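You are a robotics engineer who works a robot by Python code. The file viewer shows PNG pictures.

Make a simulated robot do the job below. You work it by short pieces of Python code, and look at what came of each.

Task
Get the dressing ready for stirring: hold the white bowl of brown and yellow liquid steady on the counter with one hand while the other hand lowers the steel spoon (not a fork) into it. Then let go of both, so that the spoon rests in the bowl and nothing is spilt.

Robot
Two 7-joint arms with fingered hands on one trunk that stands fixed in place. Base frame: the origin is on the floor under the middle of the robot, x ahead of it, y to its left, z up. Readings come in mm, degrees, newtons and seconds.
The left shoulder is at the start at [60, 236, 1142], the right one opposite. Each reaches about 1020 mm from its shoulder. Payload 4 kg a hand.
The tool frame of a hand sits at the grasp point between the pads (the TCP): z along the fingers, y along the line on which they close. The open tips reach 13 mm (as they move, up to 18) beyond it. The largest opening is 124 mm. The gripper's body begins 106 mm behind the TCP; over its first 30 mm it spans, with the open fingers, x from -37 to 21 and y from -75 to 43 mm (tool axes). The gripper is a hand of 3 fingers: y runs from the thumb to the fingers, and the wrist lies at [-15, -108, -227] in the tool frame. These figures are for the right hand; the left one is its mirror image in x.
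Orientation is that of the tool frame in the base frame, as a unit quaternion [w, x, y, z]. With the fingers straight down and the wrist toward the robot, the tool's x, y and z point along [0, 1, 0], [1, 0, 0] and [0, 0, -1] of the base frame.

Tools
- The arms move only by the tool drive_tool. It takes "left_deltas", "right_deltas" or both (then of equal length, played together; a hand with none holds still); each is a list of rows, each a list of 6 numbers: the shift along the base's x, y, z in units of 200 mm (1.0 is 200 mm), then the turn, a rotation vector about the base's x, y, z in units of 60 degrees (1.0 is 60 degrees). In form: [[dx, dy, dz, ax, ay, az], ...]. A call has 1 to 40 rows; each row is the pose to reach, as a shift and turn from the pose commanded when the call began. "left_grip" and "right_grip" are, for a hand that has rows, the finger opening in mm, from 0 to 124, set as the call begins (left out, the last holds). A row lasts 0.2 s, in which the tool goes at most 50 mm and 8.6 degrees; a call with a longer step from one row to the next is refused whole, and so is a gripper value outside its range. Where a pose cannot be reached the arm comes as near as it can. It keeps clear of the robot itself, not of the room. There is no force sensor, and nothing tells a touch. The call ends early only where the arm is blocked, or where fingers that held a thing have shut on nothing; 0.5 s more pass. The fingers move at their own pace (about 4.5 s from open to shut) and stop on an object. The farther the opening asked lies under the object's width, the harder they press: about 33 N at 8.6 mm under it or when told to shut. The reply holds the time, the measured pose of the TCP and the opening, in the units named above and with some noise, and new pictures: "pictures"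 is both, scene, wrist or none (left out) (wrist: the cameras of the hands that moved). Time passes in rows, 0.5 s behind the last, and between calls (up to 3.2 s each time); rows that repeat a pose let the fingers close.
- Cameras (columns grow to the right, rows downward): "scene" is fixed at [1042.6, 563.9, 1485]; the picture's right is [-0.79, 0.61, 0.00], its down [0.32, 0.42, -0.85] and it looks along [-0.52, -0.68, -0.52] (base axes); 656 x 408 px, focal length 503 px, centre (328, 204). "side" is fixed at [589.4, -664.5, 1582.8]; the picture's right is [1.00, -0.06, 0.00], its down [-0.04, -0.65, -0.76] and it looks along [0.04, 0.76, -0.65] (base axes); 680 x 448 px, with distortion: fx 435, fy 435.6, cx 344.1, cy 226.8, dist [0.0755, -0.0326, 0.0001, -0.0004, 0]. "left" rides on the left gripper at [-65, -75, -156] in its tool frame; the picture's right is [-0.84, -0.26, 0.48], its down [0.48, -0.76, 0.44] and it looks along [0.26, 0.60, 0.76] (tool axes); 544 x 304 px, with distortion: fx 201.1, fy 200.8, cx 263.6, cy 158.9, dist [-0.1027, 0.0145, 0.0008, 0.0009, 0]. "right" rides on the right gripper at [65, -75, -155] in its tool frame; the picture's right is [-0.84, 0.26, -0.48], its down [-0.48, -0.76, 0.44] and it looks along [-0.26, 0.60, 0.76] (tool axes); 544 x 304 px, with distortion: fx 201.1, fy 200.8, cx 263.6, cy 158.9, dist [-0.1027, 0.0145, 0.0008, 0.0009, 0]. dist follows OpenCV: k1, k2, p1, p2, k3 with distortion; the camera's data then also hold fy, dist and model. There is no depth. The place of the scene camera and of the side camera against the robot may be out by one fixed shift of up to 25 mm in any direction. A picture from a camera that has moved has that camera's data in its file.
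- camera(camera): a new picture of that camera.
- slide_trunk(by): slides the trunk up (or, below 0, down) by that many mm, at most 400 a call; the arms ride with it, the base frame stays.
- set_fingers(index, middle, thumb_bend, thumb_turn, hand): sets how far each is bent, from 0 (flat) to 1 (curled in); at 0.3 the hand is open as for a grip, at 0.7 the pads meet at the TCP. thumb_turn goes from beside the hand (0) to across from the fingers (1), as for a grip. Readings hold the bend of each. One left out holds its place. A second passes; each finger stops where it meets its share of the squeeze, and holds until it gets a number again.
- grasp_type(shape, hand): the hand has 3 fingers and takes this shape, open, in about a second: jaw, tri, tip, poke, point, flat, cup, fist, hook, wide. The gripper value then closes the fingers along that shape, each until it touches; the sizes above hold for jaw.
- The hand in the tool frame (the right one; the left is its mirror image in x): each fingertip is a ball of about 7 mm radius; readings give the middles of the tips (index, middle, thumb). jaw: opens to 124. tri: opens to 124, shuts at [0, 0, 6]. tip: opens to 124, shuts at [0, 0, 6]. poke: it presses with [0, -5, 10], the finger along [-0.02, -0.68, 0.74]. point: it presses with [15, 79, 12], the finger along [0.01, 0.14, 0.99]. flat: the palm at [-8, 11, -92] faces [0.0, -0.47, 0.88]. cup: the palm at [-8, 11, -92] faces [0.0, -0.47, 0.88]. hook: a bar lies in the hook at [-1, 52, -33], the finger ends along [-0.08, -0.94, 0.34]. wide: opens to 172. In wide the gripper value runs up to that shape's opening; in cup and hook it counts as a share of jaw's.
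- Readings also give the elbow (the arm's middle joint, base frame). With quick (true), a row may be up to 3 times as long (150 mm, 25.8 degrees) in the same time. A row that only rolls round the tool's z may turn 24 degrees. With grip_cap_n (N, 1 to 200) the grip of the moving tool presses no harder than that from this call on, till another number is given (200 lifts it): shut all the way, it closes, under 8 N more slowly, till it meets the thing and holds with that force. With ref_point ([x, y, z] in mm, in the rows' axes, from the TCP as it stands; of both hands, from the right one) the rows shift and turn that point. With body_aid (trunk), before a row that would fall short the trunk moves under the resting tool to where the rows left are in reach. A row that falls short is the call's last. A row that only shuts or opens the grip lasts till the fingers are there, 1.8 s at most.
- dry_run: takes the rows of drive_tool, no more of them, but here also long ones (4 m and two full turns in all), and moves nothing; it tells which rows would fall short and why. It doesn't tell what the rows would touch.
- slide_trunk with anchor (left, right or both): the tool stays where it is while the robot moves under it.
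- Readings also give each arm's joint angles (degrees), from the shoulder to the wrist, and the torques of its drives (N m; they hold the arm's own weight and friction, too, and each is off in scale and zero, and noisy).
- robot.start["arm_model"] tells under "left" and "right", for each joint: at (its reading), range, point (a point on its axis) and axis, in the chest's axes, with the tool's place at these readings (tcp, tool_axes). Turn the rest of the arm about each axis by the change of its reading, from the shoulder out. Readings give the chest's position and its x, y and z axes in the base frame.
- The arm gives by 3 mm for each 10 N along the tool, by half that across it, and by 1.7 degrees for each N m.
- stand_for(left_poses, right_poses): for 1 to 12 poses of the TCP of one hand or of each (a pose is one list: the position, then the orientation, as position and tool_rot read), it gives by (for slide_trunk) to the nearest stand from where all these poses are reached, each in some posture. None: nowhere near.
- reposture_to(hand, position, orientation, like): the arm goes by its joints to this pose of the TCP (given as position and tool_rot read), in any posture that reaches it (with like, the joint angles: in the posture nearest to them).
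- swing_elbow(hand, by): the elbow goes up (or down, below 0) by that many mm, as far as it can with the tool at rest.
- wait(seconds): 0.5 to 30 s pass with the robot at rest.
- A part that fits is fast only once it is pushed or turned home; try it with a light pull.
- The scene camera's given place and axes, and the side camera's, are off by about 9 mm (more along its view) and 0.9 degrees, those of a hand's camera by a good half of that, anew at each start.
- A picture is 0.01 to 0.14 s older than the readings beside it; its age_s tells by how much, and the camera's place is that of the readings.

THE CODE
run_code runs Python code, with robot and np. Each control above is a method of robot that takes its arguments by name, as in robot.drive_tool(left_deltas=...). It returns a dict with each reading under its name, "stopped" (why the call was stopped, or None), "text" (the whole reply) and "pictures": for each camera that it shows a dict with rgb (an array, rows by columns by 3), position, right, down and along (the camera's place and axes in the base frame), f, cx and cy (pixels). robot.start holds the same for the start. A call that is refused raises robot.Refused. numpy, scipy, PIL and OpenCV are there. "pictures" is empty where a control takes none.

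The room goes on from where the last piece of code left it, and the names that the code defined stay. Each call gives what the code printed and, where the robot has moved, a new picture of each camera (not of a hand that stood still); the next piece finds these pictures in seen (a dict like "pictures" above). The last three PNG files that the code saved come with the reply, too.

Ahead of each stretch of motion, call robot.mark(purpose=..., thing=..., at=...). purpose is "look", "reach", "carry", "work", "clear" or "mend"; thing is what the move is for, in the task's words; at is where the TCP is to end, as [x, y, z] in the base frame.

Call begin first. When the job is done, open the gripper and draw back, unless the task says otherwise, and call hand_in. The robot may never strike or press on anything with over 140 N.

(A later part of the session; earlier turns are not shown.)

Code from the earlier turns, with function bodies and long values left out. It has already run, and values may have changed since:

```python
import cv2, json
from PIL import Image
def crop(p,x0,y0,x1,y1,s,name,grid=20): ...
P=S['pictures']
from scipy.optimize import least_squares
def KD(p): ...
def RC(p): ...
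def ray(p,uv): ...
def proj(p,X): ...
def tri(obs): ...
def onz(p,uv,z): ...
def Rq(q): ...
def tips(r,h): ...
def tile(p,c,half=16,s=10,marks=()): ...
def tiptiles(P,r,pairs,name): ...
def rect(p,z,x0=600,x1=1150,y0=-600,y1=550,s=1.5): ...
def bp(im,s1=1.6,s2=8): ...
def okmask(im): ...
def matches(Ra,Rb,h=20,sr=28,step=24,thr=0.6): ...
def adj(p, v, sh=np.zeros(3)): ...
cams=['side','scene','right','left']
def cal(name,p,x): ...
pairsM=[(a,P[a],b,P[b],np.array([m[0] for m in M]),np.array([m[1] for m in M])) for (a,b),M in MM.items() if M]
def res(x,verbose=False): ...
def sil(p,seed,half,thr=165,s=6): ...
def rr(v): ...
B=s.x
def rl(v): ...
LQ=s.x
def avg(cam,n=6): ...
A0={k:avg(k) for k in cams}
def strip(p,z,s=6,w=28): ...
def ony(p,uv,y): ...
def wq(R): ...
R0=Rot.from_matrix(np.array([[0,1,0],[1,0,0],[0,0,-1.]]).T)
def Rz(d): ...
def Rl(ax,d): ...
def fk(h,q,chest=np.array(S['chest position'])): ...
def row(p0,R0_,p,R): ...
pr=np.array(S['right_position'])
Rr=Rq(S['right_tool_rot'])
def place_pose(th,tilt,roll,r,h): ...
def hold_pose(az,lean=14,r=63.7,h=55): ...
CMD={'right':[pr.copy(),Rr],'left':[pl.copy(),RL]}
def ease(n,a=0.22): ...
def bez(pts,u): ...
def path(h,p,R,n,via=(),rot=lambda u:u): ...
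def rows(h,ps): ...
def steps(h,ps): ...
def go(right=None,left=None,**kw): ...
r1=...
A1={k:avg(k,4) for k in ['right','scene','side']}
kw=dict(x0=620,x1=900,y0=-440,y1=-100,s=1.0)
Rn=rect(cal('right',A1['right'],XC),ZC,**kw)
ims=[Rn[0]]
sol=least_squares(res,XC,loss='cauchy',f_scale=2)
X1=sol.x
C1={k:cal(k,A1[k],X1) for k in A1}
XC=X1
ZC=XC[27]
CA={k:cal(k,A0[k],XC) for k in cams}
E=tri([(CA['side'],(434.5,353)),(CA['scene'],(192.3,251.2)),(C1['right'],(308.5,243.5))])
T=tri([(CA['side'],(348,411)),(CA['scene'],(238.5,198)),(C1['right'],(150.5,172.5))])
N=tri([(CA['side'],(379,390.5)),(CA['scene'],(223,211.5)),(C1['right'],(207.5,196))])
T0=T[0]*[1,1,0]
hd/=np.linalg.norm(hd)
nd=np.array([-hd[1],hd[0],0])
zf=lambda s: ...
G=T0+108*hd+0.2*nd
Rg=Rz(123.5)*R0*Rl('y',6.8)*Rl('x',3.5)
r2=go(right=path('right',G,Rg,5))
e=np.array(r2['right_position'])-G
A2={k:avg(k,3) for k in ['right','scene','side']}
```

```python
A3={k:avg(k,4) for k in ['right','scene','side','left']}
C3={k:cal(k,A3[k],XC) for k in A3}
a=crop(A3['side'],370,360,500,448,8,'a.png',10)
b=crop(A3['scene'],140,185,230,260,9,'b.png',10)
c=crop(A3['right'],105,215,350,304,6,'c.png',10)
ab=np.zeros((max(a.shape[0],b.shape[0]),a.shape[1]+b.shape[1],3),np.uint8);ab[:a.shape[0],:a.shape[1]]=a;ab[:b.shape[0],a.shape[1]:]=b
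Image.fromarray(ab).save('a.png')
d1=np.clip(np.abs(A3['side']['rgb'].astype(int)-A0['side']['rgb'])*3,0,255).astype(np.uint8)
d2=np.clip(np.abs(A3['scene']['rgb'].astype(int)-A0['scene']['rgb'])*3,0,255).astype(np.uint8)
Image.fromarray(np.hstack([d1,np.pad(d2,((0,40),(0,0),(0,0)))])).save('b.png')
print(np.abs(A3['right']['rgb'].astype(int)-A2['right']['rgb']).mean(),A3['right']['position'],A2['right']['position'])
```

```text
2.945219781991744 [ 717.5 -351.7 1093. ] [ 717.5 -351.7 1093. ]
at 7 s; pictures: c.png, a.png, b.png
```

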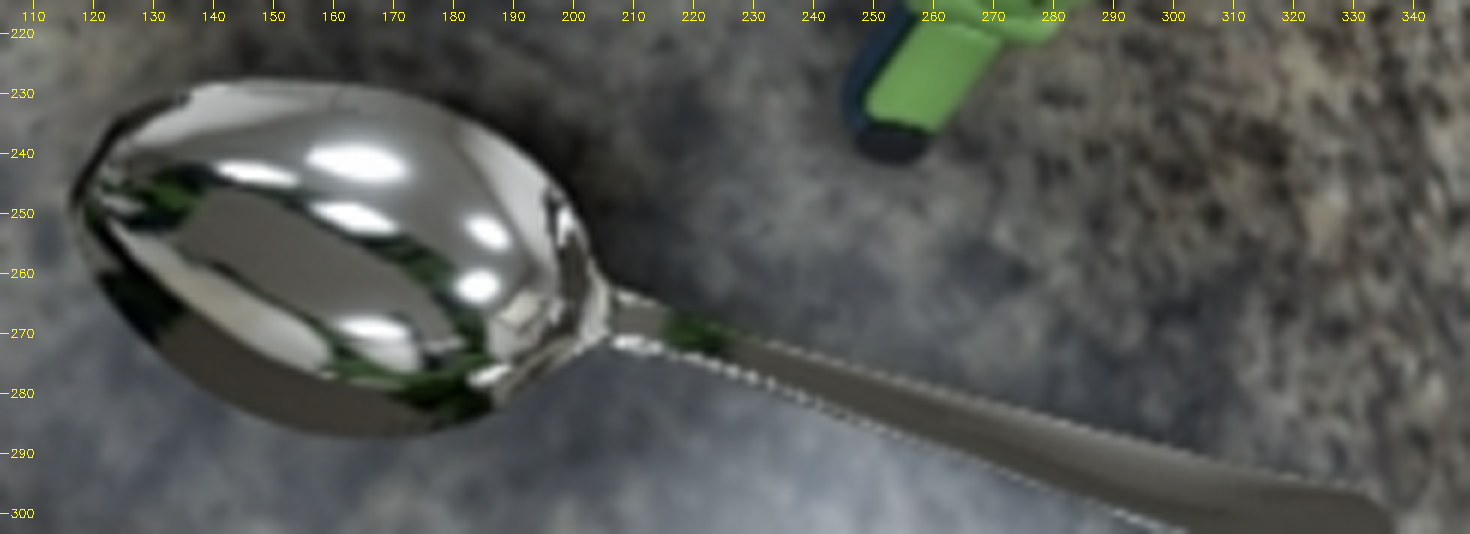

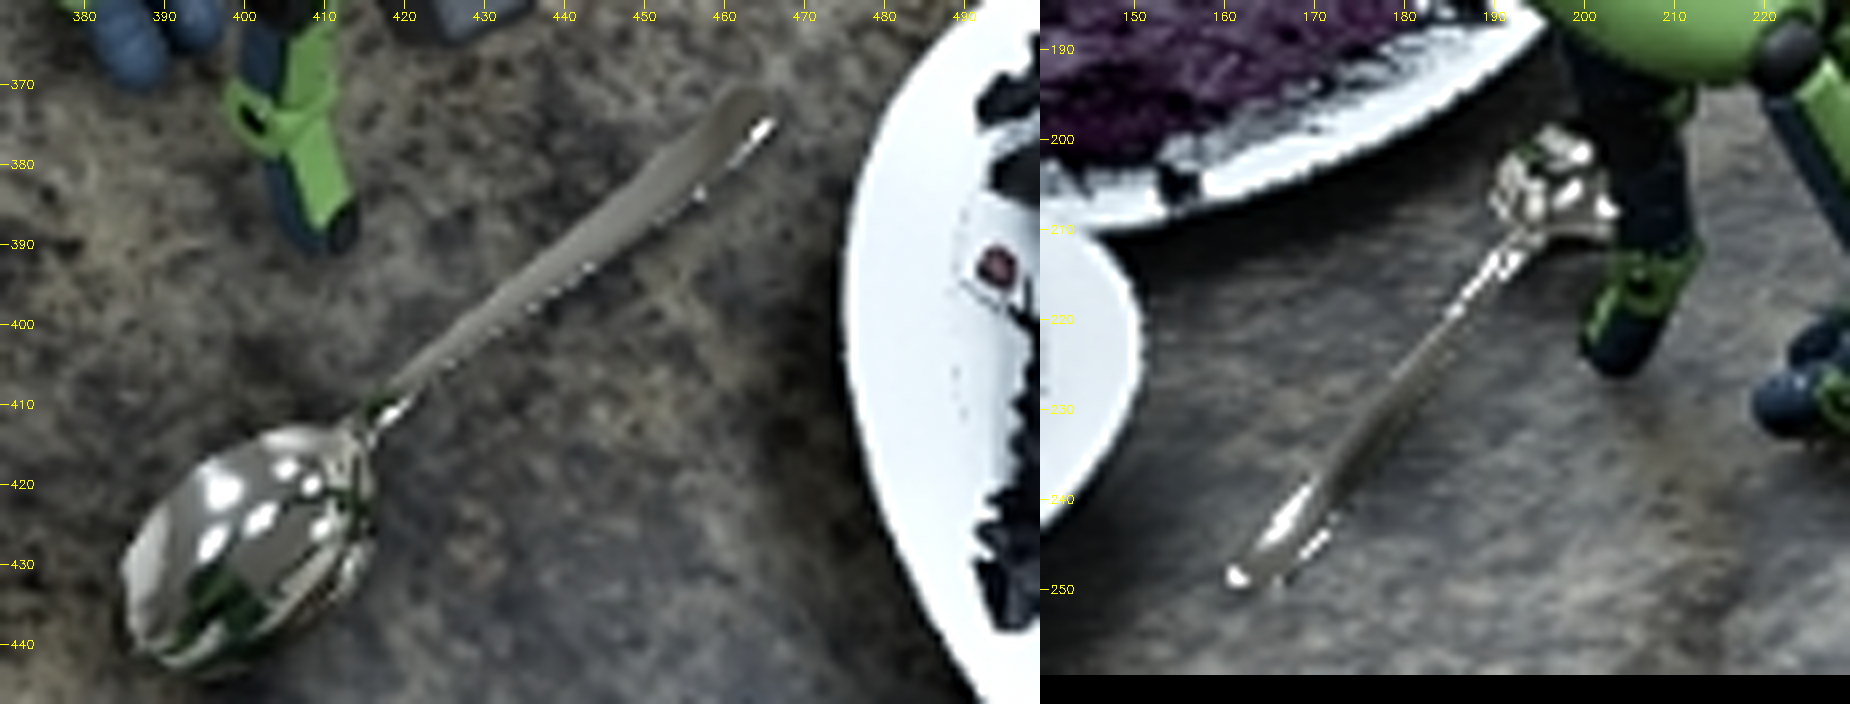

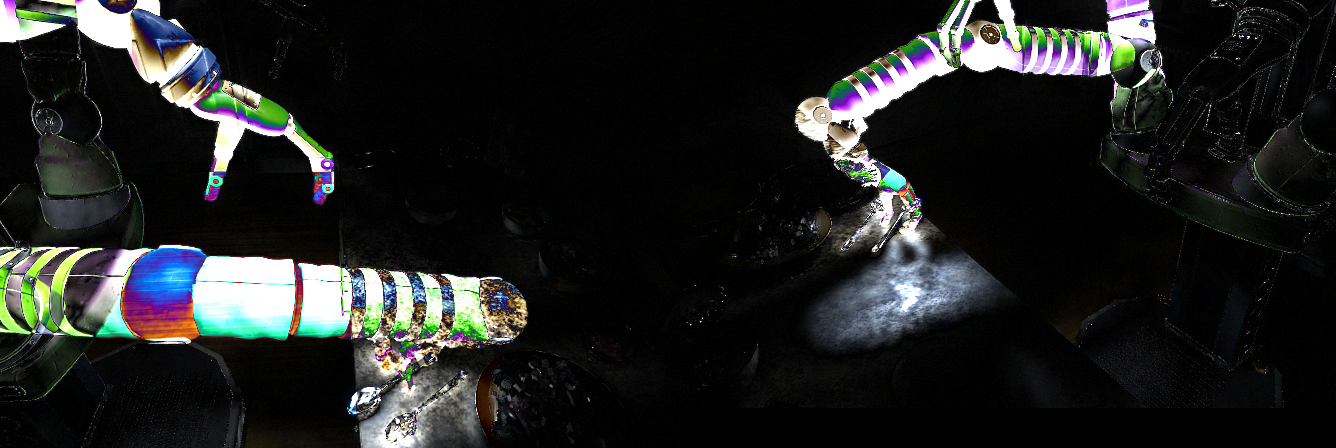

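```python
E=tri([(C3['side'],(466,372.5)),(C3['scene'],(162.3,249.8)),(C3['right'],(336.5,304))]);print(E)
T=tri([(C3['side'],(387.5,440.5)),(C3['right'],(116.5,246))]);print(T)
N=tri([(C3['side'],(414.7,413.5)),(C3['scene'],(193,211.5)),(C3['right'],(206,267))]);print(N)
hd=(E[0]-N[0])*[1,1,0];print(np.linalg.norm(hd));hd/=np.linalg.norm(hd);nd=np.array([-hd[1],hd[0],0]);TH=np.degrees(np.arctan2(hd[1],hd[0]));print(TH)
T0=N[0]*[1,1,0]-61*hd
Image.fromarray(np.vstack([strip(p,zf) for p in [C3['side'],C3['scene'],C3['right']]])).save('a.png')
qn=np.array(r2['right_joint angles']);ch=np.array(r2['chest position'])
pp,RR,pts=fk('right',qn,ch);print(pp,pts[1],pts[5],np.linalg.norm(pts[5]-pts[1]))
w=np.array(r2['right_position'])+Rq(r2['right_tool_rot']).apply([-15,-108,-227]);SH=pts[1];print(w,np.linalg.norm(w-SH))
for s in (90,100,108):
  for lean in (6.8,3,0,-4):
    o=[]
    for roll in (3.5,7,10,14,18):
        g=T0+s*hd;g[2]=ZC+16;R=Rz(TH+90)*R0*Rl('y',lean)*Rl('x',roll)
        o.append(round(np.linalg.norm(g+R.apply([-15,-108,-227])-SH)))
    print(s,lean,o)
```

```text
(array([ 833.23, -263.53,  913.72]), [array([-0.73, -1.2 ]), array([-0.39,  0.11]), array([-1.38,  1.42])])
(array([ 685.97, -378.35,  930.76]), [array([0.5 , 0.26]), array([ 0.06, -1.25])])
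(array([ 732.83, -337.6 ,  925.43]), [array([-0.01, -0.11]), array([ 0.47, -0.02]), array([0.06, 1.47])])
124.76447125574461
36.414908177944625
[ 718.03 -270.8   930.08] [  61.6  -235.43 1142.19] [ 805.43 -326.28 1159.2 ] 749.5478546901847
[ 805.21 -325.87 1155.05] 749.2022256220814
90 6.8 [796, 786, 778, 767, 755]
90 3 [786, 776, 767, 755, 743]
90 0 [778, 767, 758, 746, 734]
90 -4 [767, 756, 746, 734, 722]
100 6.8 [803, 794, 785, 774, 762]
100 3 [793, 783, 774, 762, 750]
100 0 [784, 774, 765, 753, 741]
100 -4 [773, 763, 753, 741, 729]
108 6.8 [809, 799, 791, 780, 768]
108 3 [798, 788, 780, 768, 756]
108 0 [790, 779, 771, 759, 747]
108 -4 [779, 768, 759, 747, 734]
at 7 s; pictures: a.png
```

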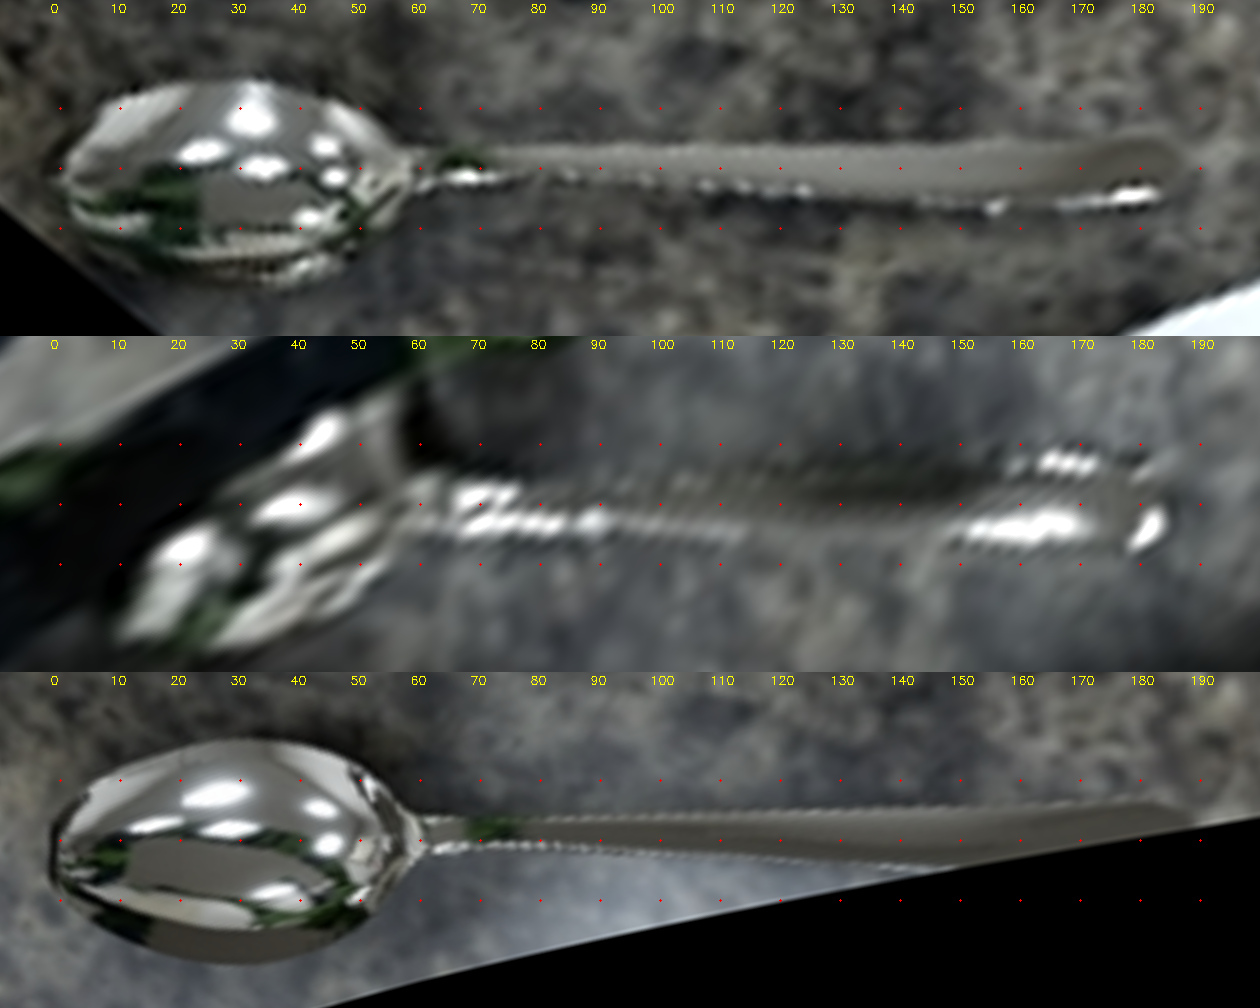

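```python
C={k:cal(k,P[k],XC) for k in P}
s_=least_squares(rr,B,loss='soft_l1');B=s_.x;print('rim',B,B[2]-ZC)
s_=least_squares(rl,LQ,loss='soft_l1');LQ=s_.x;print('liq',LQ)
def grasp(s,lean,roll,hm=None):
    R=Rz(TH+90)*R0*Rl('y',lean)*Rl('x',roll)
    c=T0+s*hd+0.5*nd;c[2]=zf(s)-1.0
    return c-R.apply([0,0,6.1]),R
for s,lean,roll in [(100,3,10),(100,2,11),(100,0,12),(98,1,12),(102,0,13)]:
    g,R=grasp(s,lean,roll)
    print(s,lean,roll,g,np.linalg.norm(g+R.apply([-15,-108,-227])-SH),robot.dry_run(right_deltas=rows('right',[(g+[0,0,20],R),(g,R)]))['text'])
# capsule model of a nearly shut hand (right; left mirrored)
CAP=[((8,10,5),(9,27,-13),8),((9,27,-13),(12,39,-45),9),((12,39,-45),(14,36,-100),11),
((-9,10,5),(-9,33,-6),8),((-9,33,-6),(-10,52,-40),9),((-10,52,-40),(-10,40,-103),11),
((0,-10,7),(2,-15,-21),9),((2,-15,-21),(5,-12,-65),11),((5,-12,-65),(8,-25,-115),17),
((0,35,-108),(-8,-15,-140),27),((-10,-35,-140),(-15,-60,-170),45),((-15,-60,-170),(-15,-108,-227),50),((65,-75,-155),(60,-88,-172),30)]
def cloud(h,p,R):
    o=[]
    for a,b,r in CAP:
        for u in np.linspace(0,1,8):
            v=np.array(a)*(1-u)+np.array(b)*u
            if h=='left': v=v*[-1,1,1]
            o.append([*(p+R.apply(v)),r])
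    w=p+R.apply([15 if h=='left' else -15,-108,-227]);e=np.array([400,350,1300]) if h=='left' else np.array([440,-130,1210])
    for u in np.linspace(0,1,20): o.append([*(w*(1-u)+e*u),48])
    return np.array(o)
def gap(a,b):
    d=np.linalg.norm(a[:,None,:3]-b[None,:,:3],axis=2)-a[:,None,3]-b[None,:,3];i,j=np.unravel_index(d.argmin(),d.shape);return round(d.min()),int(i//8),int(j//8)
def place_pose(th,lean,roll,r,h):
    R=Rz(th+90)*R0*Rl('y',lean)*Rl('x',roll)
    hv=np.array([np.cos(np.radians(th)),np.sin(np.radians(th)),0])
    return np.array([B[0],B[1],ZC+h])+r*hv,R
for th in (-70,-55,-40,-25):
    p,R=place_pose(th,-30,-3,44,60)
    o=[]
    for az,ln in [(110,14),(110,24),(125,24),(140,24)]:
        Hh,Rh=hold_pose(az,ln);o.append((gap(cloud('right',p,R),cloud('left',Hh,Rh)),round(np.linalg.norm(Hh+Rh.apply([15,-108,-227])-[60,236,1142]))))
    print(th,round(np.linalg.norm(p+R.apply([-15,-108,-227])-SH)),o)
```

```text
rim [856.2  155.3  972.28  66.9 ] 61.76728034215296
liq [855.87 155.63 935.17  52.53]
100 3 10 [ 763.54 -313.    926.98] 772.9894232752872 every row is in reach
right fingertips at the last pose, as now bent (base frame): [[742.0, -301.0, 919.0], [756.0, -290.0, 918.0], [777.0, -333.0, 924.0]]
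100 2 11 [ 763.39 -312.98  926.96] 766.9499214722392 every row is in reach
right fingertips at the last pose, as now bent (base frame): [[742.0, -301.0, 919.0], [756.0, -290.0, 918.0], [777.0, -333.0, 924.0]]
100 0 12 [ 763.16 -313.02  926.95] 757.7913869569086 every row is in reach
right fingertips at the last pose, as now bent (base frame): [[742.0, -301.0, 918.0], [756.0, -290.0, 918.0], [777.0, -333.0, 925.0]]
98 1 12 [ 761.64 -314.15  927.17] 759.458211078109 every row is in reach
right fingertips at the last pose, as now bent (base frame): [[741.0, -302.0, 919.0], [754.0, -292.0, 918.0], [775.0, -335.0, 925.0]]
102 0 13 [ 764.71 -311.75  926.7 ] 756.135849607354 every row is in reach
right fingertips at the last pose, as now bent (base frame): [[744.0, -299.0, 917.0], [758.0, -289.0, 918.0], [778.0, -332.0, 925.0]]
-70 776 [((-13, 9, 9), 746), ((3, 10, 9), 742), ((-9, 10, 9), 676), ((-23, 12, 10), 618)]
-55 760 [((-14, 9, 9), 746), ((1, 9, 5), 742), ((3, 10, 9), 676), ((-9, 10, 9), 618)]
-40 755 [((-16, 9, 5), 746), ((-5, 9, 5), 742), ((1, 9, 5), 676), ((3, 10, 9), 618)]
-25 760 [((-22, 9, 5), 746), ((-10, 2, 5), 742), ((-5, 9, 5), 676), ((1, 9, 5), 618)]
at 7 s; pictures: scene, side
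```

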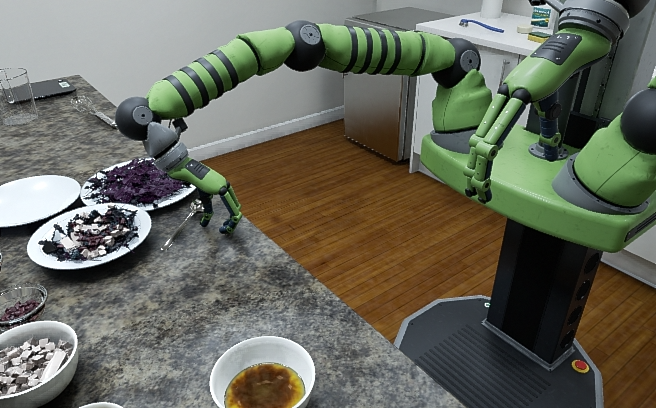

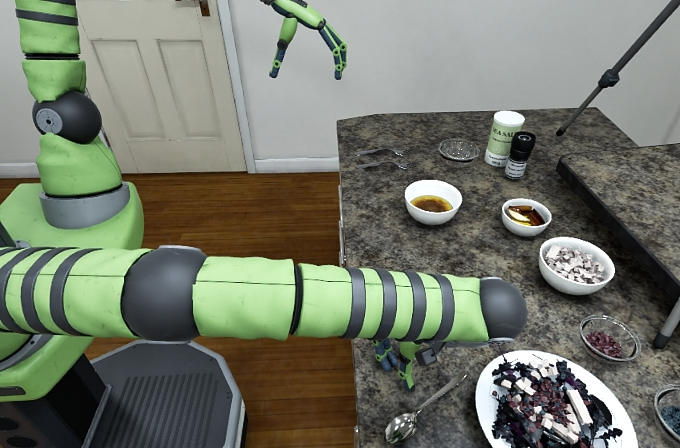

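```python
SPB=np.array([(0,14),(3,9.5),(8,5.5),(15,2.3),(22,.6),(30,0),(40,1.5),(50,6),(57,12),(61,13.5),(100,9),(140,4.4),(180,0),(188,1)],float)
IN=np.array([(0,6),(22,6.5),(35,10.5),(42,14.5),(48,19.5),(52.5,24.6),(57.5,35),(61,48),(63,61.7),(67,61.7)])
def rest(rt,gapr=0):
    best=None
    for t in np.arange(15,55,.1):
        c,s=np.cos(np.radians(t)),np.sin(np.radians(t));M=np.array([[c,-s],[s,c]])
        Q=(SPB-SPB[0])@M.T+[rt,0]
        dz=np.max(np.interp(np.abs(Q[:10,0]),*IN.T)-Q[:10,1]);Q[:,1]+=dz
        if np.interp(63.8,*Q.T)>=61.5+gapr:
            f=lambda s_: (np.array([s_,zf(s_)-ZC-1])-SPB[0])@M.T+[rt,dz]
            return t,dz,f(100),f(110),f(150),np.interp(63.8,Q[:,0],SPB[:,0])
for rt in (-48,-44,-40,-35,-30,-25): print(rt,rest(rt),'\n   gap5',rest(rt,5))
def overlay(p,cl,box,s):
    im=crop(p,*box,s,'t.png',0)
    uv=proj(p,cl[:,:3]);r=cl[:,3]*p['f']/((cl[:,:3]-p['position'])@p['along'])
    m=np.zeros(im.shape[:2],np.uint8)
    for (u,v),q in zip(uv,r): cv2.circle(m,(int((u-box[0]+.5)*s),int((v-box[1]+.5)*s)),int(q*s),1,-1)
    cv2.drawContours(im,cv2.findContours(m,cv2.RETR_LIST,cv2.CHAIN_APPROX_NONE)[0],-1,(255,0,0),1);return im
cl=cloud('right',np.array(r2['right_position']),Rq(r2['right_tool_rot']))[:-20]
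Image.fromarray(overlay(C3['scene'],cl,(105,85,265,245),6)).save('a.png')
Image.fromarray(overlay(C3['side'],cl,(360,260,540,410),6)).save('b.png')
```

```text
-48 (np.float64(24.099999999999966), np.float64(19.5), array([44.73, 57.11]), array([54.32, 60.16]), array([92.68, 72.36]), np.float64(119.24888570292748)) 
   gap5 (np.float64(26.39999999999996), np.float64(19.5), array([43.14, 60.8 ]), array([52.6 , 64.23]), array([90.45, 77.96]), np.float64(121.12875093850876))
-44 (np.float64(26.29999999999996), np.float64(16.166666666666668), array([47.21, 57.31]), array([56.68, 60.72]), array([94.55, 74.38]), np.float64(116.82007034123666)) 
   gap5 (np.float64(28.49999999999995), np.float64(16.166666666666668), array([45.57, 60.78]), array([54.9 , 64.56]), array([92.21, 79.66]), np.float64(118.77763281502111))
-40 (np.float64(28.299999999999955), np.float64(13.357142857142858), array([49.72, 57.66]), array([59.06, 61.4 ]), array([96.43, 76.37]), np.float64(114.31214911154196)) 
   gap5 (np.float64(30.499999999999943), np.float64(13.357142857142858), array([47.96, 61.07]), array([57.15, 65.17]), array([93.91, 81.56]), np.float64(116.412452832795))
-35 (np.float64(30.199999999999946), np.float64(11.385895487147994), array([53.2 , 58.64]), array([62.42, 62.69]), array([99.27, 78.89]), np.float64(110.68992936640714)) 
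   gap5 (np.float64(32.59999999999994), np.float64(11.151084747341635), array([51.15, 62.05]), array([60.18, 66.49]), array([96.32, 84.22]), np.float64(113.11450865292822))
-30 (np.float64(32.09999999999994), np.float64(9.661650023979902), array([56.59, 59.81]), array([65.66, 64.16]), array([101.95,  81.58]), np.float64(107.08058028887639)) 
   gap5 (np.float64(34.59999999999993), np.float64(9.416057512986528), array([54.32, 63.29]), array([63.19, 68.04]), array([98.69, 87.02]), np.float64(109.73297015181387))
-25 (np.float64(33.59999999999994), np.float64(8.962534559037987), array([60.25, 61.36]), array([69.2 , 65.95]), array([105.03,  84.31]), np.float64(103.05714542656791)) 
   gap5 (np.float64(36.299999999999926), np.float64(8.421568189678155), array([57.68, 64.78]), array([66.41, 69.78]), array([101.33,  89.81]), np.float64(106.00348633882288))
at 7 s; pictures: a.png, t.png, b.png
```

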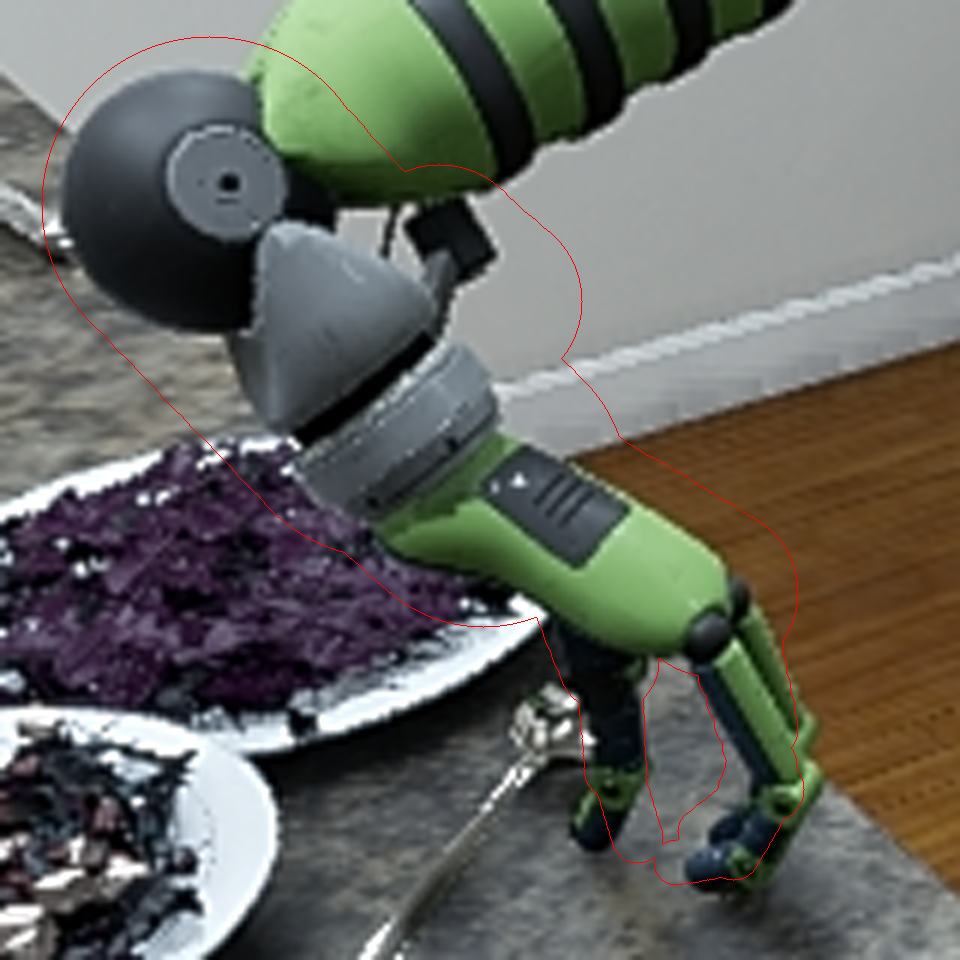

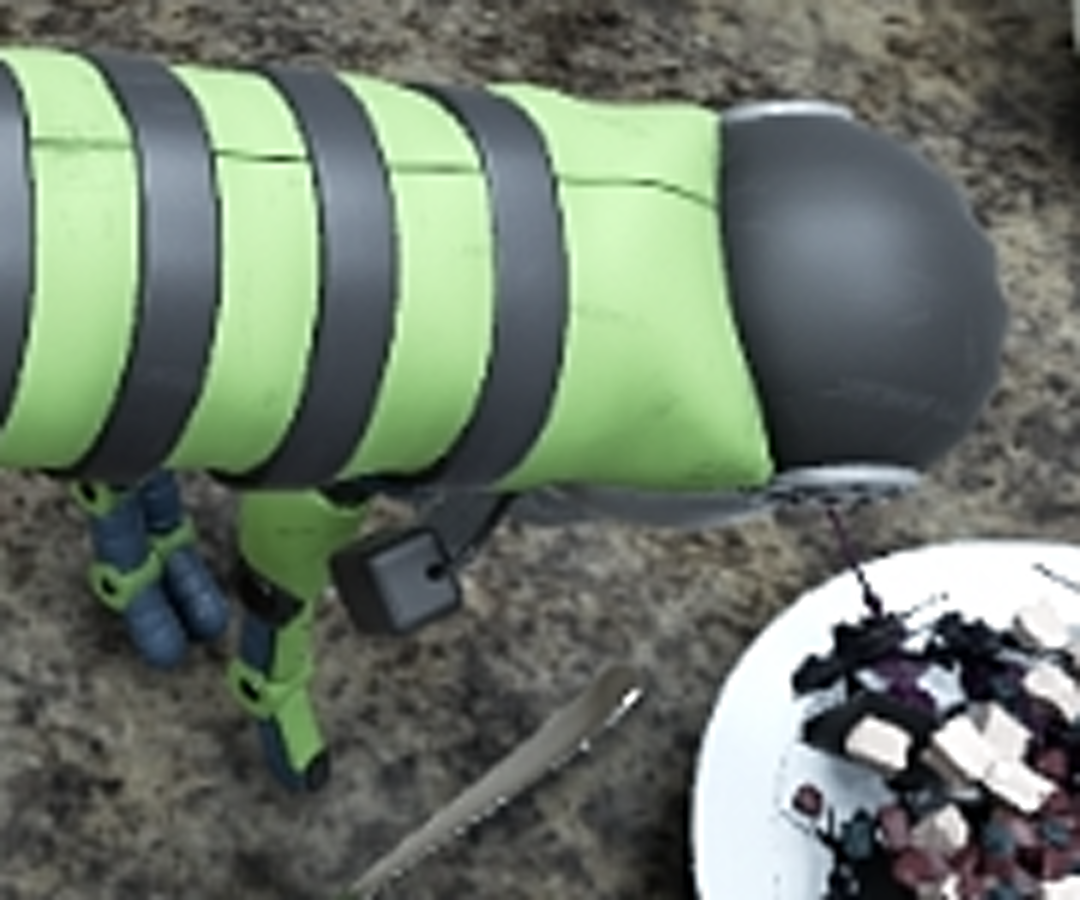

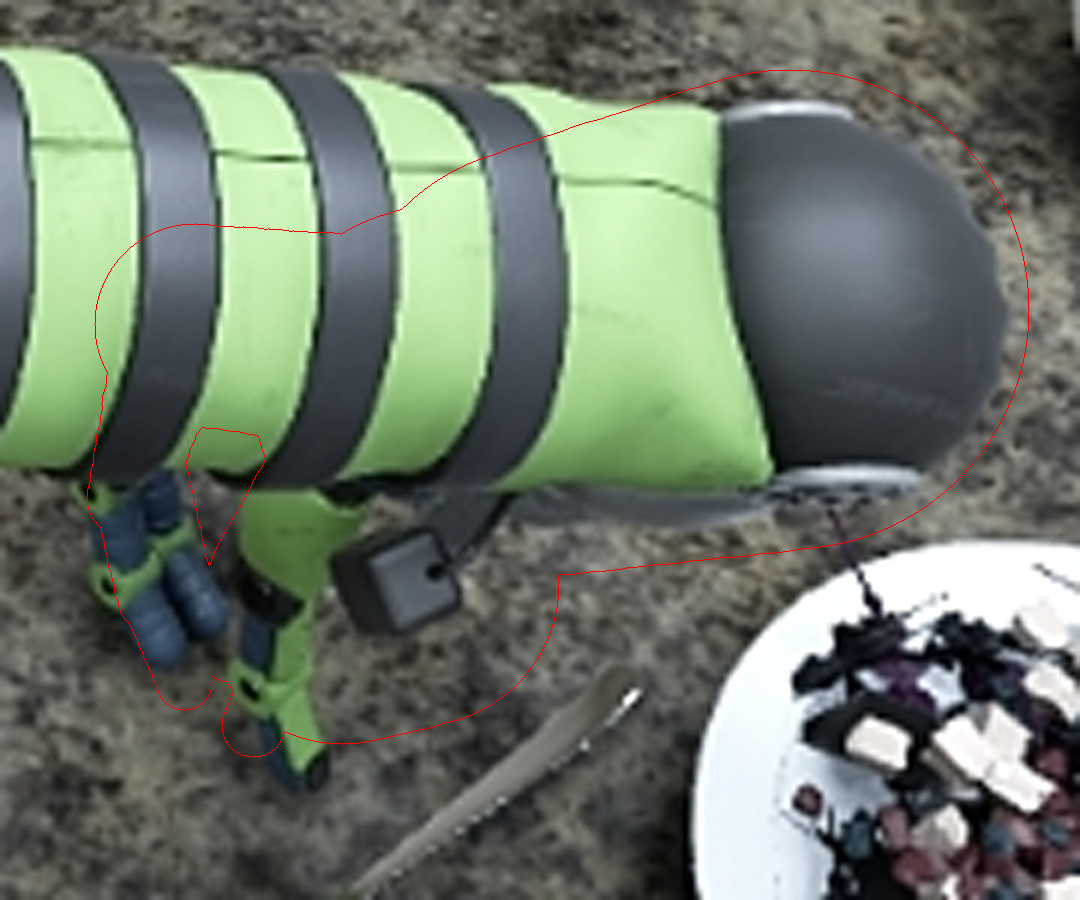

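```python
CAP=[((8,10,5),(9,27,-13),7),((9,27,-13),(12,39,-45),8.5),((12,39,-45),(12,36,-100),10),
((-9,10,5),(-9,35,-2),7),((-9,35,-2),(-10,56,-34),8.5),((-10,56,-34),(-10,40,-103),10),
((0,-10,7),(2,-12,-21),8),((2,-12,-21),(5,-12,-65),10),((5,-12,-65),(6,-30,-115),16),
((-2,27,-110),(-8,-20,-145),22),((-12,-45,-148),(-15,-62,-168),36),((-15,-70,-178),(-15,-108,-227),42),((66,-79,-160),(67,-82,-164),19)]
out=[]
for th in (-65,-55,-45,-35,-25,-15):
  for rollr in (0,-4,-8):
    p,R=place_pose(th,1.5-31,rollr,43,67)
    dr=np.linalg.norm(p+R.apply([-15,-108,-227])-SH)
    if dr>765: continue
    cr=cloud('right',p,R)
    for az in (95,100,105,110,120,130,140,150,165):
      for ln in (14,20,26):
        for tl in (-45,-30,-15,0,15,30,45):
            Hh,Rh=hold_pose(az,ln);Rh=Rh*Rl('y',tl)
            dl=np.linalg.norm(Hh+Rh.apply([15,-108,-227])-[61,236,1142])
            if dl>760: continue
            out.append((gap(cr,cloud('left',Hh,Rh)),th,rollr,az,ln,tl,round(dr),round(dl)))
out.sort(key=lambda a:-a[0][0])
for ln in (14,20,26):
  for tls in ((0,),(-15,15),(-30,30),(-45,45)):
    print(ln,tls,[o for o in out if o[4]==ln and o[5] in tls][:3])
```

```text
14 (0,) [((5, 9, 5), -65, -8, 120, 14, 0, 750, 707), ((5, 9, 9), -65, -8, 130, 14, 0, 750, 671), ((5, 9, 5), -55, -4, 130, 14, 0, 757, 671)]
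14 (-15, 15) [((12, 9, 2), -55, -4, 150, 14, -15, 757, 648), ((12, 9, 2), -35, -4, 165, 14, -15, 753, 603), ((11, 9, 2), -65, -8, 140, 14, -15, 750, 683)]
14 (-30, 30) [((21, 8, 2), -65, -8, 150, 14, -30, 750, 687), ((21, 8, 2), -45, -4, 165, 14, -30, 753, 629), ((19, 2, 5), -55, -4, 150, 14, -30, 757, 687)]
14 (-45, 45) [((27, 8, 2), -55, -4, 165, 14, -45, 757, 659), ((26, 2, 5), -55, -8, 165, 14, -45, 742, 659), ((25, 8, 2), -65, -8, 165, 14, -45, 750, 659)]
20 (0,) [((14, 8, 2), -55, -4, 140, 20, 0, 757, 625), ((14, 8, 2), -45, -4, 150, 20, 0, 753, 595), ((14, 9, 5), -25, -4, 165, 20, 0, 758, 565)]
20 (-15, 15) [((18, 2, 5), -65, -8, 140, 20, -15, 750, 672), ((18, 8, 2), -55, -4, 150, 20, -15, 757, 633), ((18, 2, 5), -55, -8, 150, 20, -15, 742, 633)]
20 (-30, 30) [((22, 2, 5), -65, -8, 150, 20, -30, 750, 676), ((22, 2, 5), -45, -4, 165, 20, -30, 753, 615), ((21, 8, 2), -55, -8, 165, 20, -30, 742, 615)]
20 (-45, 45) [((28, 2, 5), -55, -4, 165, 20, -45, 757, 650), ((27, 8, 2), -65, -8, 165, 20, -45, 750, 650), ((26, 2, 5), -55, -8, 165, 20, -45, 742, 650)]
26 (0,) [((19, 8, 5), -65, -8, 130, 26, 0, 750, 652), ((19, 8, 5), -55, -4, 130, 26, 0, 757, 652), ((19, 8, 5), -55, -8, 140, 26, 0, 742, 614)]
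26 (-15, 15) [((21, 8, 5), -55, -4, 150, 26, -15, 757, 621), ((21, 2, 5), -35, -4, 165, 26, -15, 753, 571), ((20, 2, 5), -65, -8, 140, 26, -15, 750, 662)]
26 (-30, 30) [((24, 2, 5), -65, -8, 150, 26, -30, 750, 667), ((24, 8, 2), -55, -8, 165, 26, -30, 742, 604), ((24, 2, 5), -45, -4, 165, 26, -30, 753, 604)]
26 (-45, 45) [((29, 2, 5), -55, -4, 165, 26, -45, 757, 643), ((28, 8, 2), -65, -8, 165, 26, -45, 750, 643), ((27, 2, 5), -55, -8, 165, 26, -45, 742, 643)]
at 7 s; pictures: none, as the robot has not moved
```

```python
G2,Rg2=grasp(98,1.5,11.5)
def both(th,rollr,az,ln,tl,r=43):
    p,R=place_pose(th,1.5-31,rollr,r,67)
    Hh,Rh=hold_pose(az,ln);Rh=Rh*Rl('y',tl)
    rr_=[(G2+[0,0,20],Rg2),(G2,Rg2),(G2+[-15,10,70],Rg2),(p+[10,-45,70],R),(p,R)]
    ll=[tuple(CMD['left'])]*2+[(Hh+[0,0,60],Rh),(Hh,Rh),(Hh,Rh)]
    d=robot.dry_run(right_deltas=rows('right',rr_),left_deltas=rows('left',ll))
    cl=cloud('left',Hh,Rh)
    print((th,rollr,az,ln,tl,r),gap(cloud('right',p,R),cl),'low',round((cl[72:,2]-cl[72:,3]).min()-ZC),d['text'].split('fingertips')[0][:400])
both(-55,-4,130,14,0,r=10)
both(-55,-4,130,14,0)
both(-55,-4,130,26,0)
both(-55,-4,130,34,0)
both(-55,-4,150,26,-20)
both(-55,-4,150,32,-20)
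both(-55,-4,165,20,-45)
both(-55,-4,165,28,-45)
both(-55,-4,175,20,-55)
```

```text
(-55, -4, 130, 14, 0, 10) (-25, 9, 9) low 146 every row is in reach
left 
(-55, -4, 130, 14, 0, 43) (5, 9, 5) low 146 every row is in reach
left 
(-55, -4, 130, 26, 0, 43) (19, 8, 5) low 132 every row is in reach
left 
(-55, -4, 130, 34, 0, 43) (22, 2, 5) low 117 every row is in reach
left 
(-55, -4, 150, 26, -20, 43) (23, 2, 5) low 121 every row is in reach
left 
(-55, -4, 150, 32, -20, 43) (25, 8, 5) low 110 every row is in reach
left 
(-55, -4, 165, 20, -45, 43) (28, 2, 5) low 94 every row is in reach
left 
(-55, -4, 165, 28, -45, 43) (29, 2, 5) low 82 every row is in reach
left 
(-55, -4, 175, 20, -55, 43) (32, 8, 1) low 73 every row is in reach
left
at 7 s; pictures: scene, side
```

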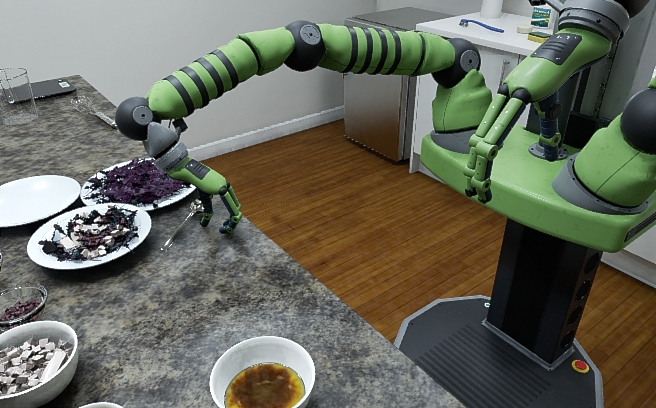

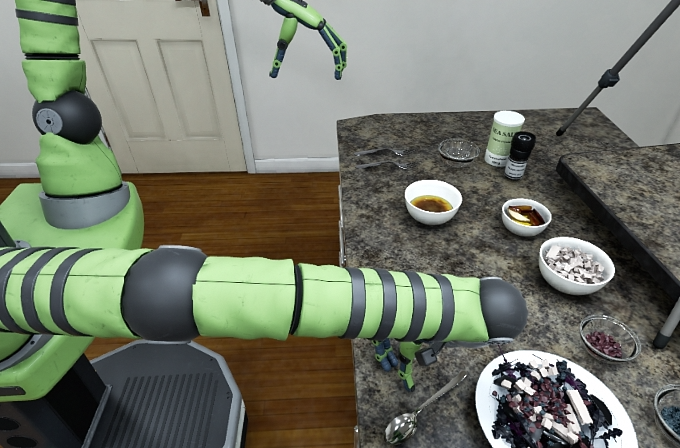

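```python
p0=CMD['right'][0]
ps=path('right',G2+[0,0,16],Rg2,8,via=[p0+[-2,0,38],G2+[-3,3,42]],rot=lambda u:u*1.4)
print(steps('right',ps))
for p,R in ps:
    t=p+R.apply(r2['right_fingertips']);print(round(np.linalg.norm(p+R.apply([-15,-108,-227])-SH)),'lat',(t-T0)@nd,'h',t[:,2]-ZC-7)
d=robot.dry_run(right_deltas=rows('right',ps));print(d['text'])
if d['text'].startswith('every row'):
    robot.mark(purpose='mend',thing='steel spoon',at=G2.round().tolist())
    r3=go(right=ps,right_grip=26)
    A4={k:avg(k,3) for k in ['right','scene','side']};C4={k:cal(k,A4[k],XC) for k in A4}
    Image.fromarray(np.vstack([strip(p,zf) for p in [C4['side'],C4['scene'],C4['right']]])).save('a.png')
    tiptiles(C4,r3,[('side','right'),('scene','right'),('right','right')],'b.png')
    t=tips(r3,'right');print('s',(t-T0)@hd,'lat',(t-T0)@nd,'h',t[:,2]-ZC)
```

```text
(np.float64(14.355834526109797), np.float64(2.286894598216457))
750 lat [83.95 83.44 37.01] h [8.12 6.1  7.6 ]
747 lat [79.59 79.22 32.73] h [19.68 17.96 20.52]
747 lat [69.12 68.93 22.41] h [28.91 27.53 31.38]
750 lat [55.48 55.48  8.98] h [33.16 32.12 37.27]
753 lat [41.4  41.6  -4.83] h [32.49 31.78 38.24]
759 lat [ 29.86  30.13 -16.26] h [27.51 26.91 33.81]
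763 lat [ 24.07  24.34 -22.06] h [19.87 19.27 26.17]
763 lat [ 23.18  23.45 -22.95] h [16.51 15.91 22.81]
every row is in reach
right fingertips at the last pose, as now bent (base frame): [[741.0, -302.0, 935.0], [754.0, -292.0, 934.0], [775.0, -335.0, 941.0]]
right err [-2.91 -0.64  3.22] [ 0.52  0.01 -0.25]
t: 8.8
left_position: [568.0, 275.8, 1220.1]
left_tool_rot: [-0.001, 0.707, 0.707, 0.0]
left_width: 123.9
left_shape: jaw
left_bend: [0.3, 0.3, 0.3, 0.98]
left_fingertips: [[-8.4, 68.9, 4.7], [9.3, 70.3, 5.3], [-0.5, -69.0, 2.8]]
left_joint angles: [-6.6, -0.1, 1.0, 110.2, -34.5, 38.3, 22.2]
left_joint torques: [-3.17, -9.74, 4.29, -6.48, 0.08, -0.47, 0.04]
left_elbow: [99.9, 367.1, 1514.1]
right_position: [758.8, -314.8, 946.4]
right_tool_rot: [0.02, -0.31, 0.946, -0.095]
right_width: 25.6
right_shape: jaw
right_bend: [0.62, 0.61, 0.62, 1.0]
right_fingertips: [[8.0, 19.7, 5.0], [-8.5, 20.1, 4.7], [-0.3, -20.5, 7.7]]
right_joint angles: [12.0, 68.9, 18.7, 31.8, -17.6, 96.7, -125.2]
right_joint torques: [-10.74, -28.72, 1.78, -7.79, 0.2, 0.53, 0.04]
right_elbow: [438.9, -337.2, 1221.6]
right joints allow a turn about the tool's z of: [280.0, -10.0]
trunk travel left (down, up): [-505.0, 85.0]
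chest position: [3.0, 0.3, 1141.9]
chest axes: [[1.0, 0.0, -0.0024], [0.0, 1.0, 0.0], [0.0024, 0.0, 1.0]]
side right [[417.2, 388.7], [424.2, 382.5], [440.6, 403.3]]
scene right [[195.5, 214.4], [191.6, 218.7], [175.6, 211.7]]
right right [[258.7, 182.5], [273.3, 189.8], [252.4, 226.3]]
s [ 87.33 103.83  95.56] lat [ 21.34  21.72 -18.67] h [27.37 27.24 32.26]
at 9 s; pictures: scene, right, side, a.png, b.png
```

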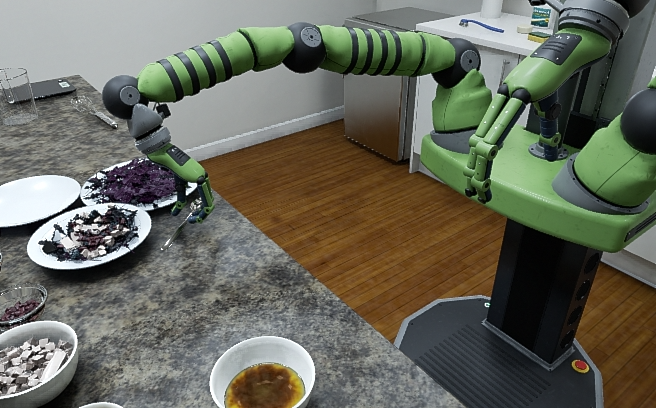

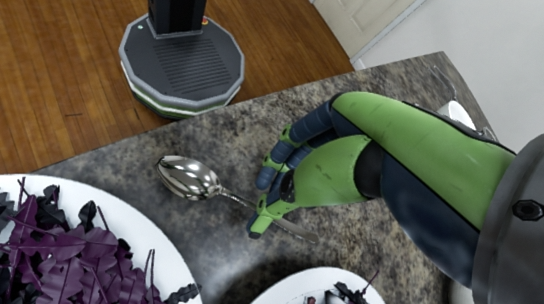

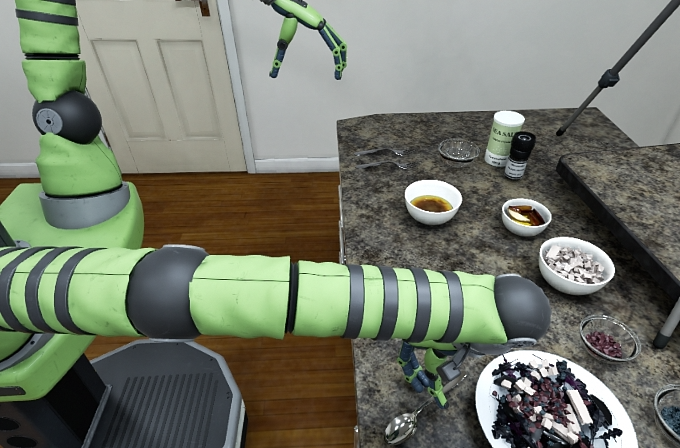

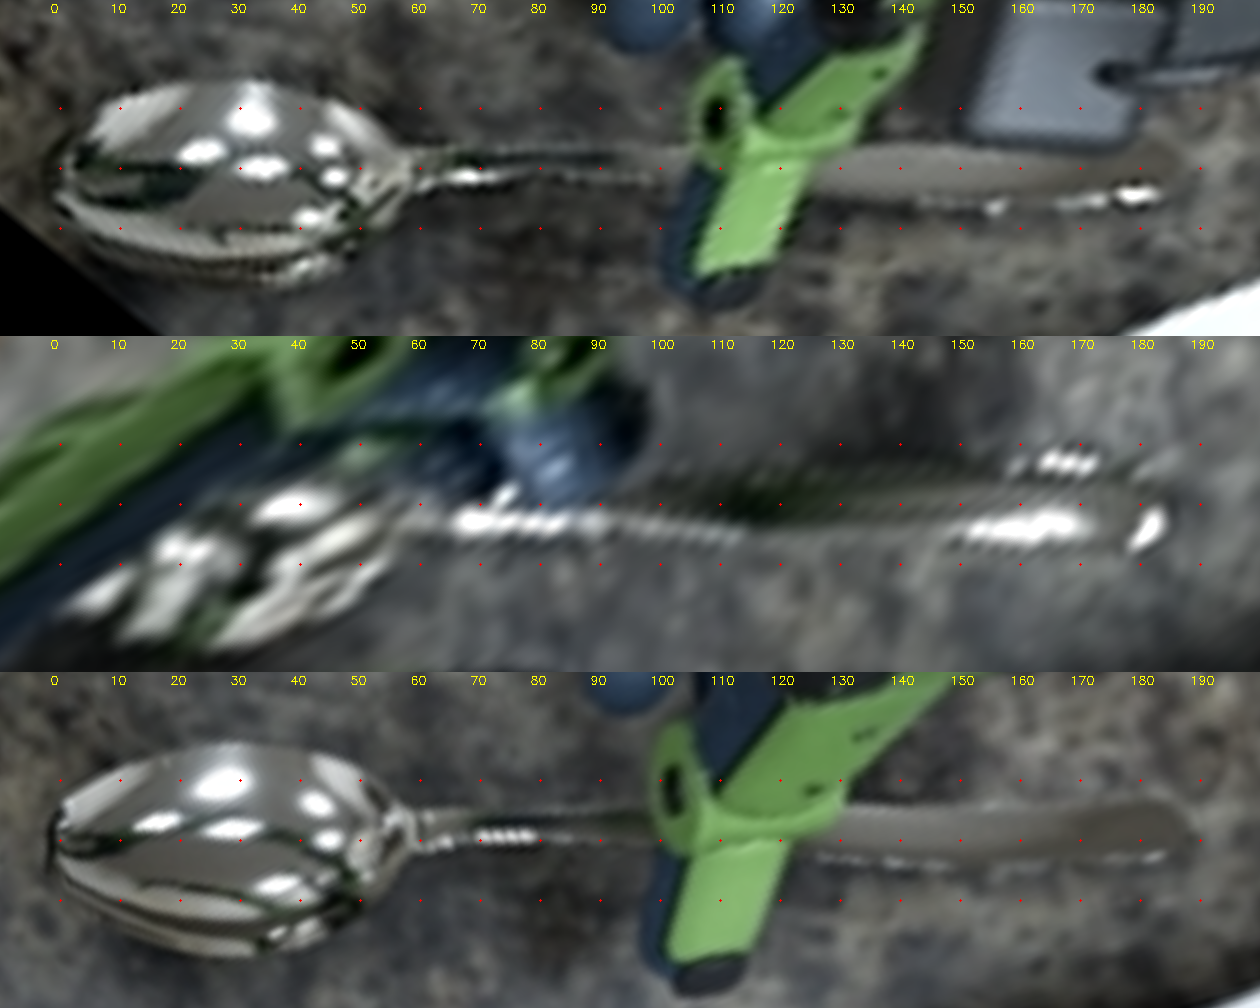

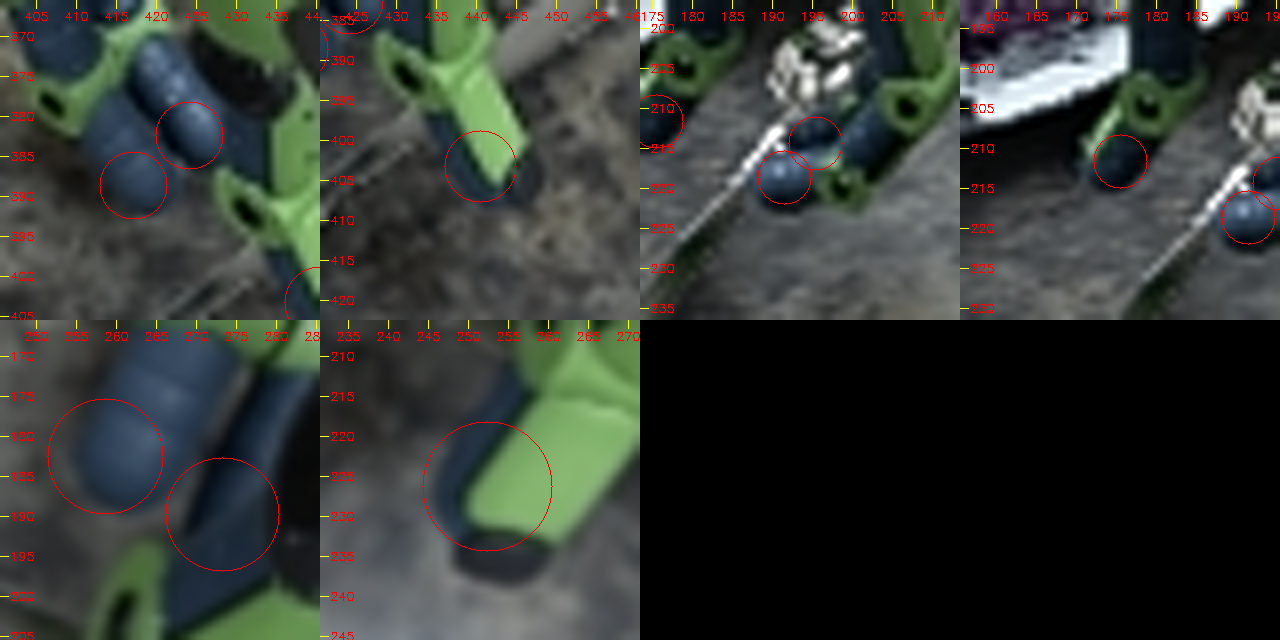

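```python
def ontool(p,uv,r,h,x):
    R=Rq(r[h+'_tool_rot']);o=R.inv().apply(p['position']-r[h+'_position']);d=R.inv().apply(ray(p,uv));return o+d*(x-o[0])/d[0]
for n,uv,x in [('mDIP',(199.3,215),-16),('mPIP',(207.5,209.8),-18),('thIP',(179.3,204.5),-7)]:
    v=ontool(C4['scene'],uv,r3,'right',x);print(n,v,'h at grasp',(G2+Rg2.apply(v))[2]-ZC)
Gc=G2+[1.5,0.8,-0.5]
robot.mark(purpose='reach',thing='steel spoon',at=G2.round().tolist())
r4=go(right=path('right',Gc,Rg2,4))
t=tips(r4,'right');print('s',(t-T0)@hd,'lat',(t-T0)@nd,'h',t[:,2]-ZC,'vs G2',np.array(r4['right_position'])-G2)
A4={k:avg(k,3) for k in ['right','scene','side']};C4={k:cal(k,A4[k],XC) for k in A4}
Image.fromarray(np.vstack([strip(p,zf) for p in [C4['side'],C4['scene'],C4['right']]])).save('a.png')
```

```text
mDIP [-16.    40.74 -17.76] h at grasp 25.52720484422639
mPIP [-18.    58.84 -38.86] h at grasp 42.54236294874511
thIP [ -7.    -8.26 -19.48] h at grasp 37.22085902704191
right err [-1.11 -0.44  1.22] [ 0.41 -0.02 -0.26]
t: 10.1
left_position: [568.0, 275.8, 1220.1]
left_tool_rot: [-0.001, 0.707, 0.707, 0.0]
left_width: 123.9
left_shape: jaw
left_bend: [0.3, 0.3, 0.3, 0.98]
left_fingertips: [[-8.4, 68.9, 4.7], [9.3, 70.3, 5.3], [-0.5, -69.0, 2.8]]
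left_joint angles: [-6.6, -0.1, 1.0, 110.2, -34.5, 38.3, 22.2]
left_joint torques: [-2.94, -9.49, 4.05, -6.79, 0.05, -0.52, 0.07]
left_elbow: [99.9, 367.1, 1514.1]
right_position: [762.1, -313.8, 927.9]
right_tool_rot: [0.02, -0.31, 0.946, -0.096]
right_width: 25.6
right_shape: jaw
right_bend: [0.62, 0.61, 0.62, 1.0]
right_fingertips: [[8.0, 19.7, 5.0], [-8.5, 20.1, 4.7], [-0.3, -20.5, 7.7]]
right_joint angles: [12.2, 70.6, 18.4, 30.9, -17.8, 95.7, -125.7]
right_joint torques: [-10.75, -28.89, 2.19, -7.54, 0.2, 0.54, 0.09]
right_elbow: [441.5, -333.5, 1210.1]
right joints allow a turn about the tool's z of: [280.0, -10.0]
trunk travel left (down, up): [-505.0, 85.0]
chest position: [3.0, 0.3, 1141.9]
chest axes: [[1.0, 0.0, -0.0024], [0.0, 1.0, 0.0], [0.0024, 0.0, 1.0]]
s [ 90.57 107.08  98.81] lat [ 20.17  20.54 -19.83] h [ 8.84  8.7  13.81] vs G2 [0.39 0.36 0.72]
at 10 s; pictures: scene, right, side, a.png
```

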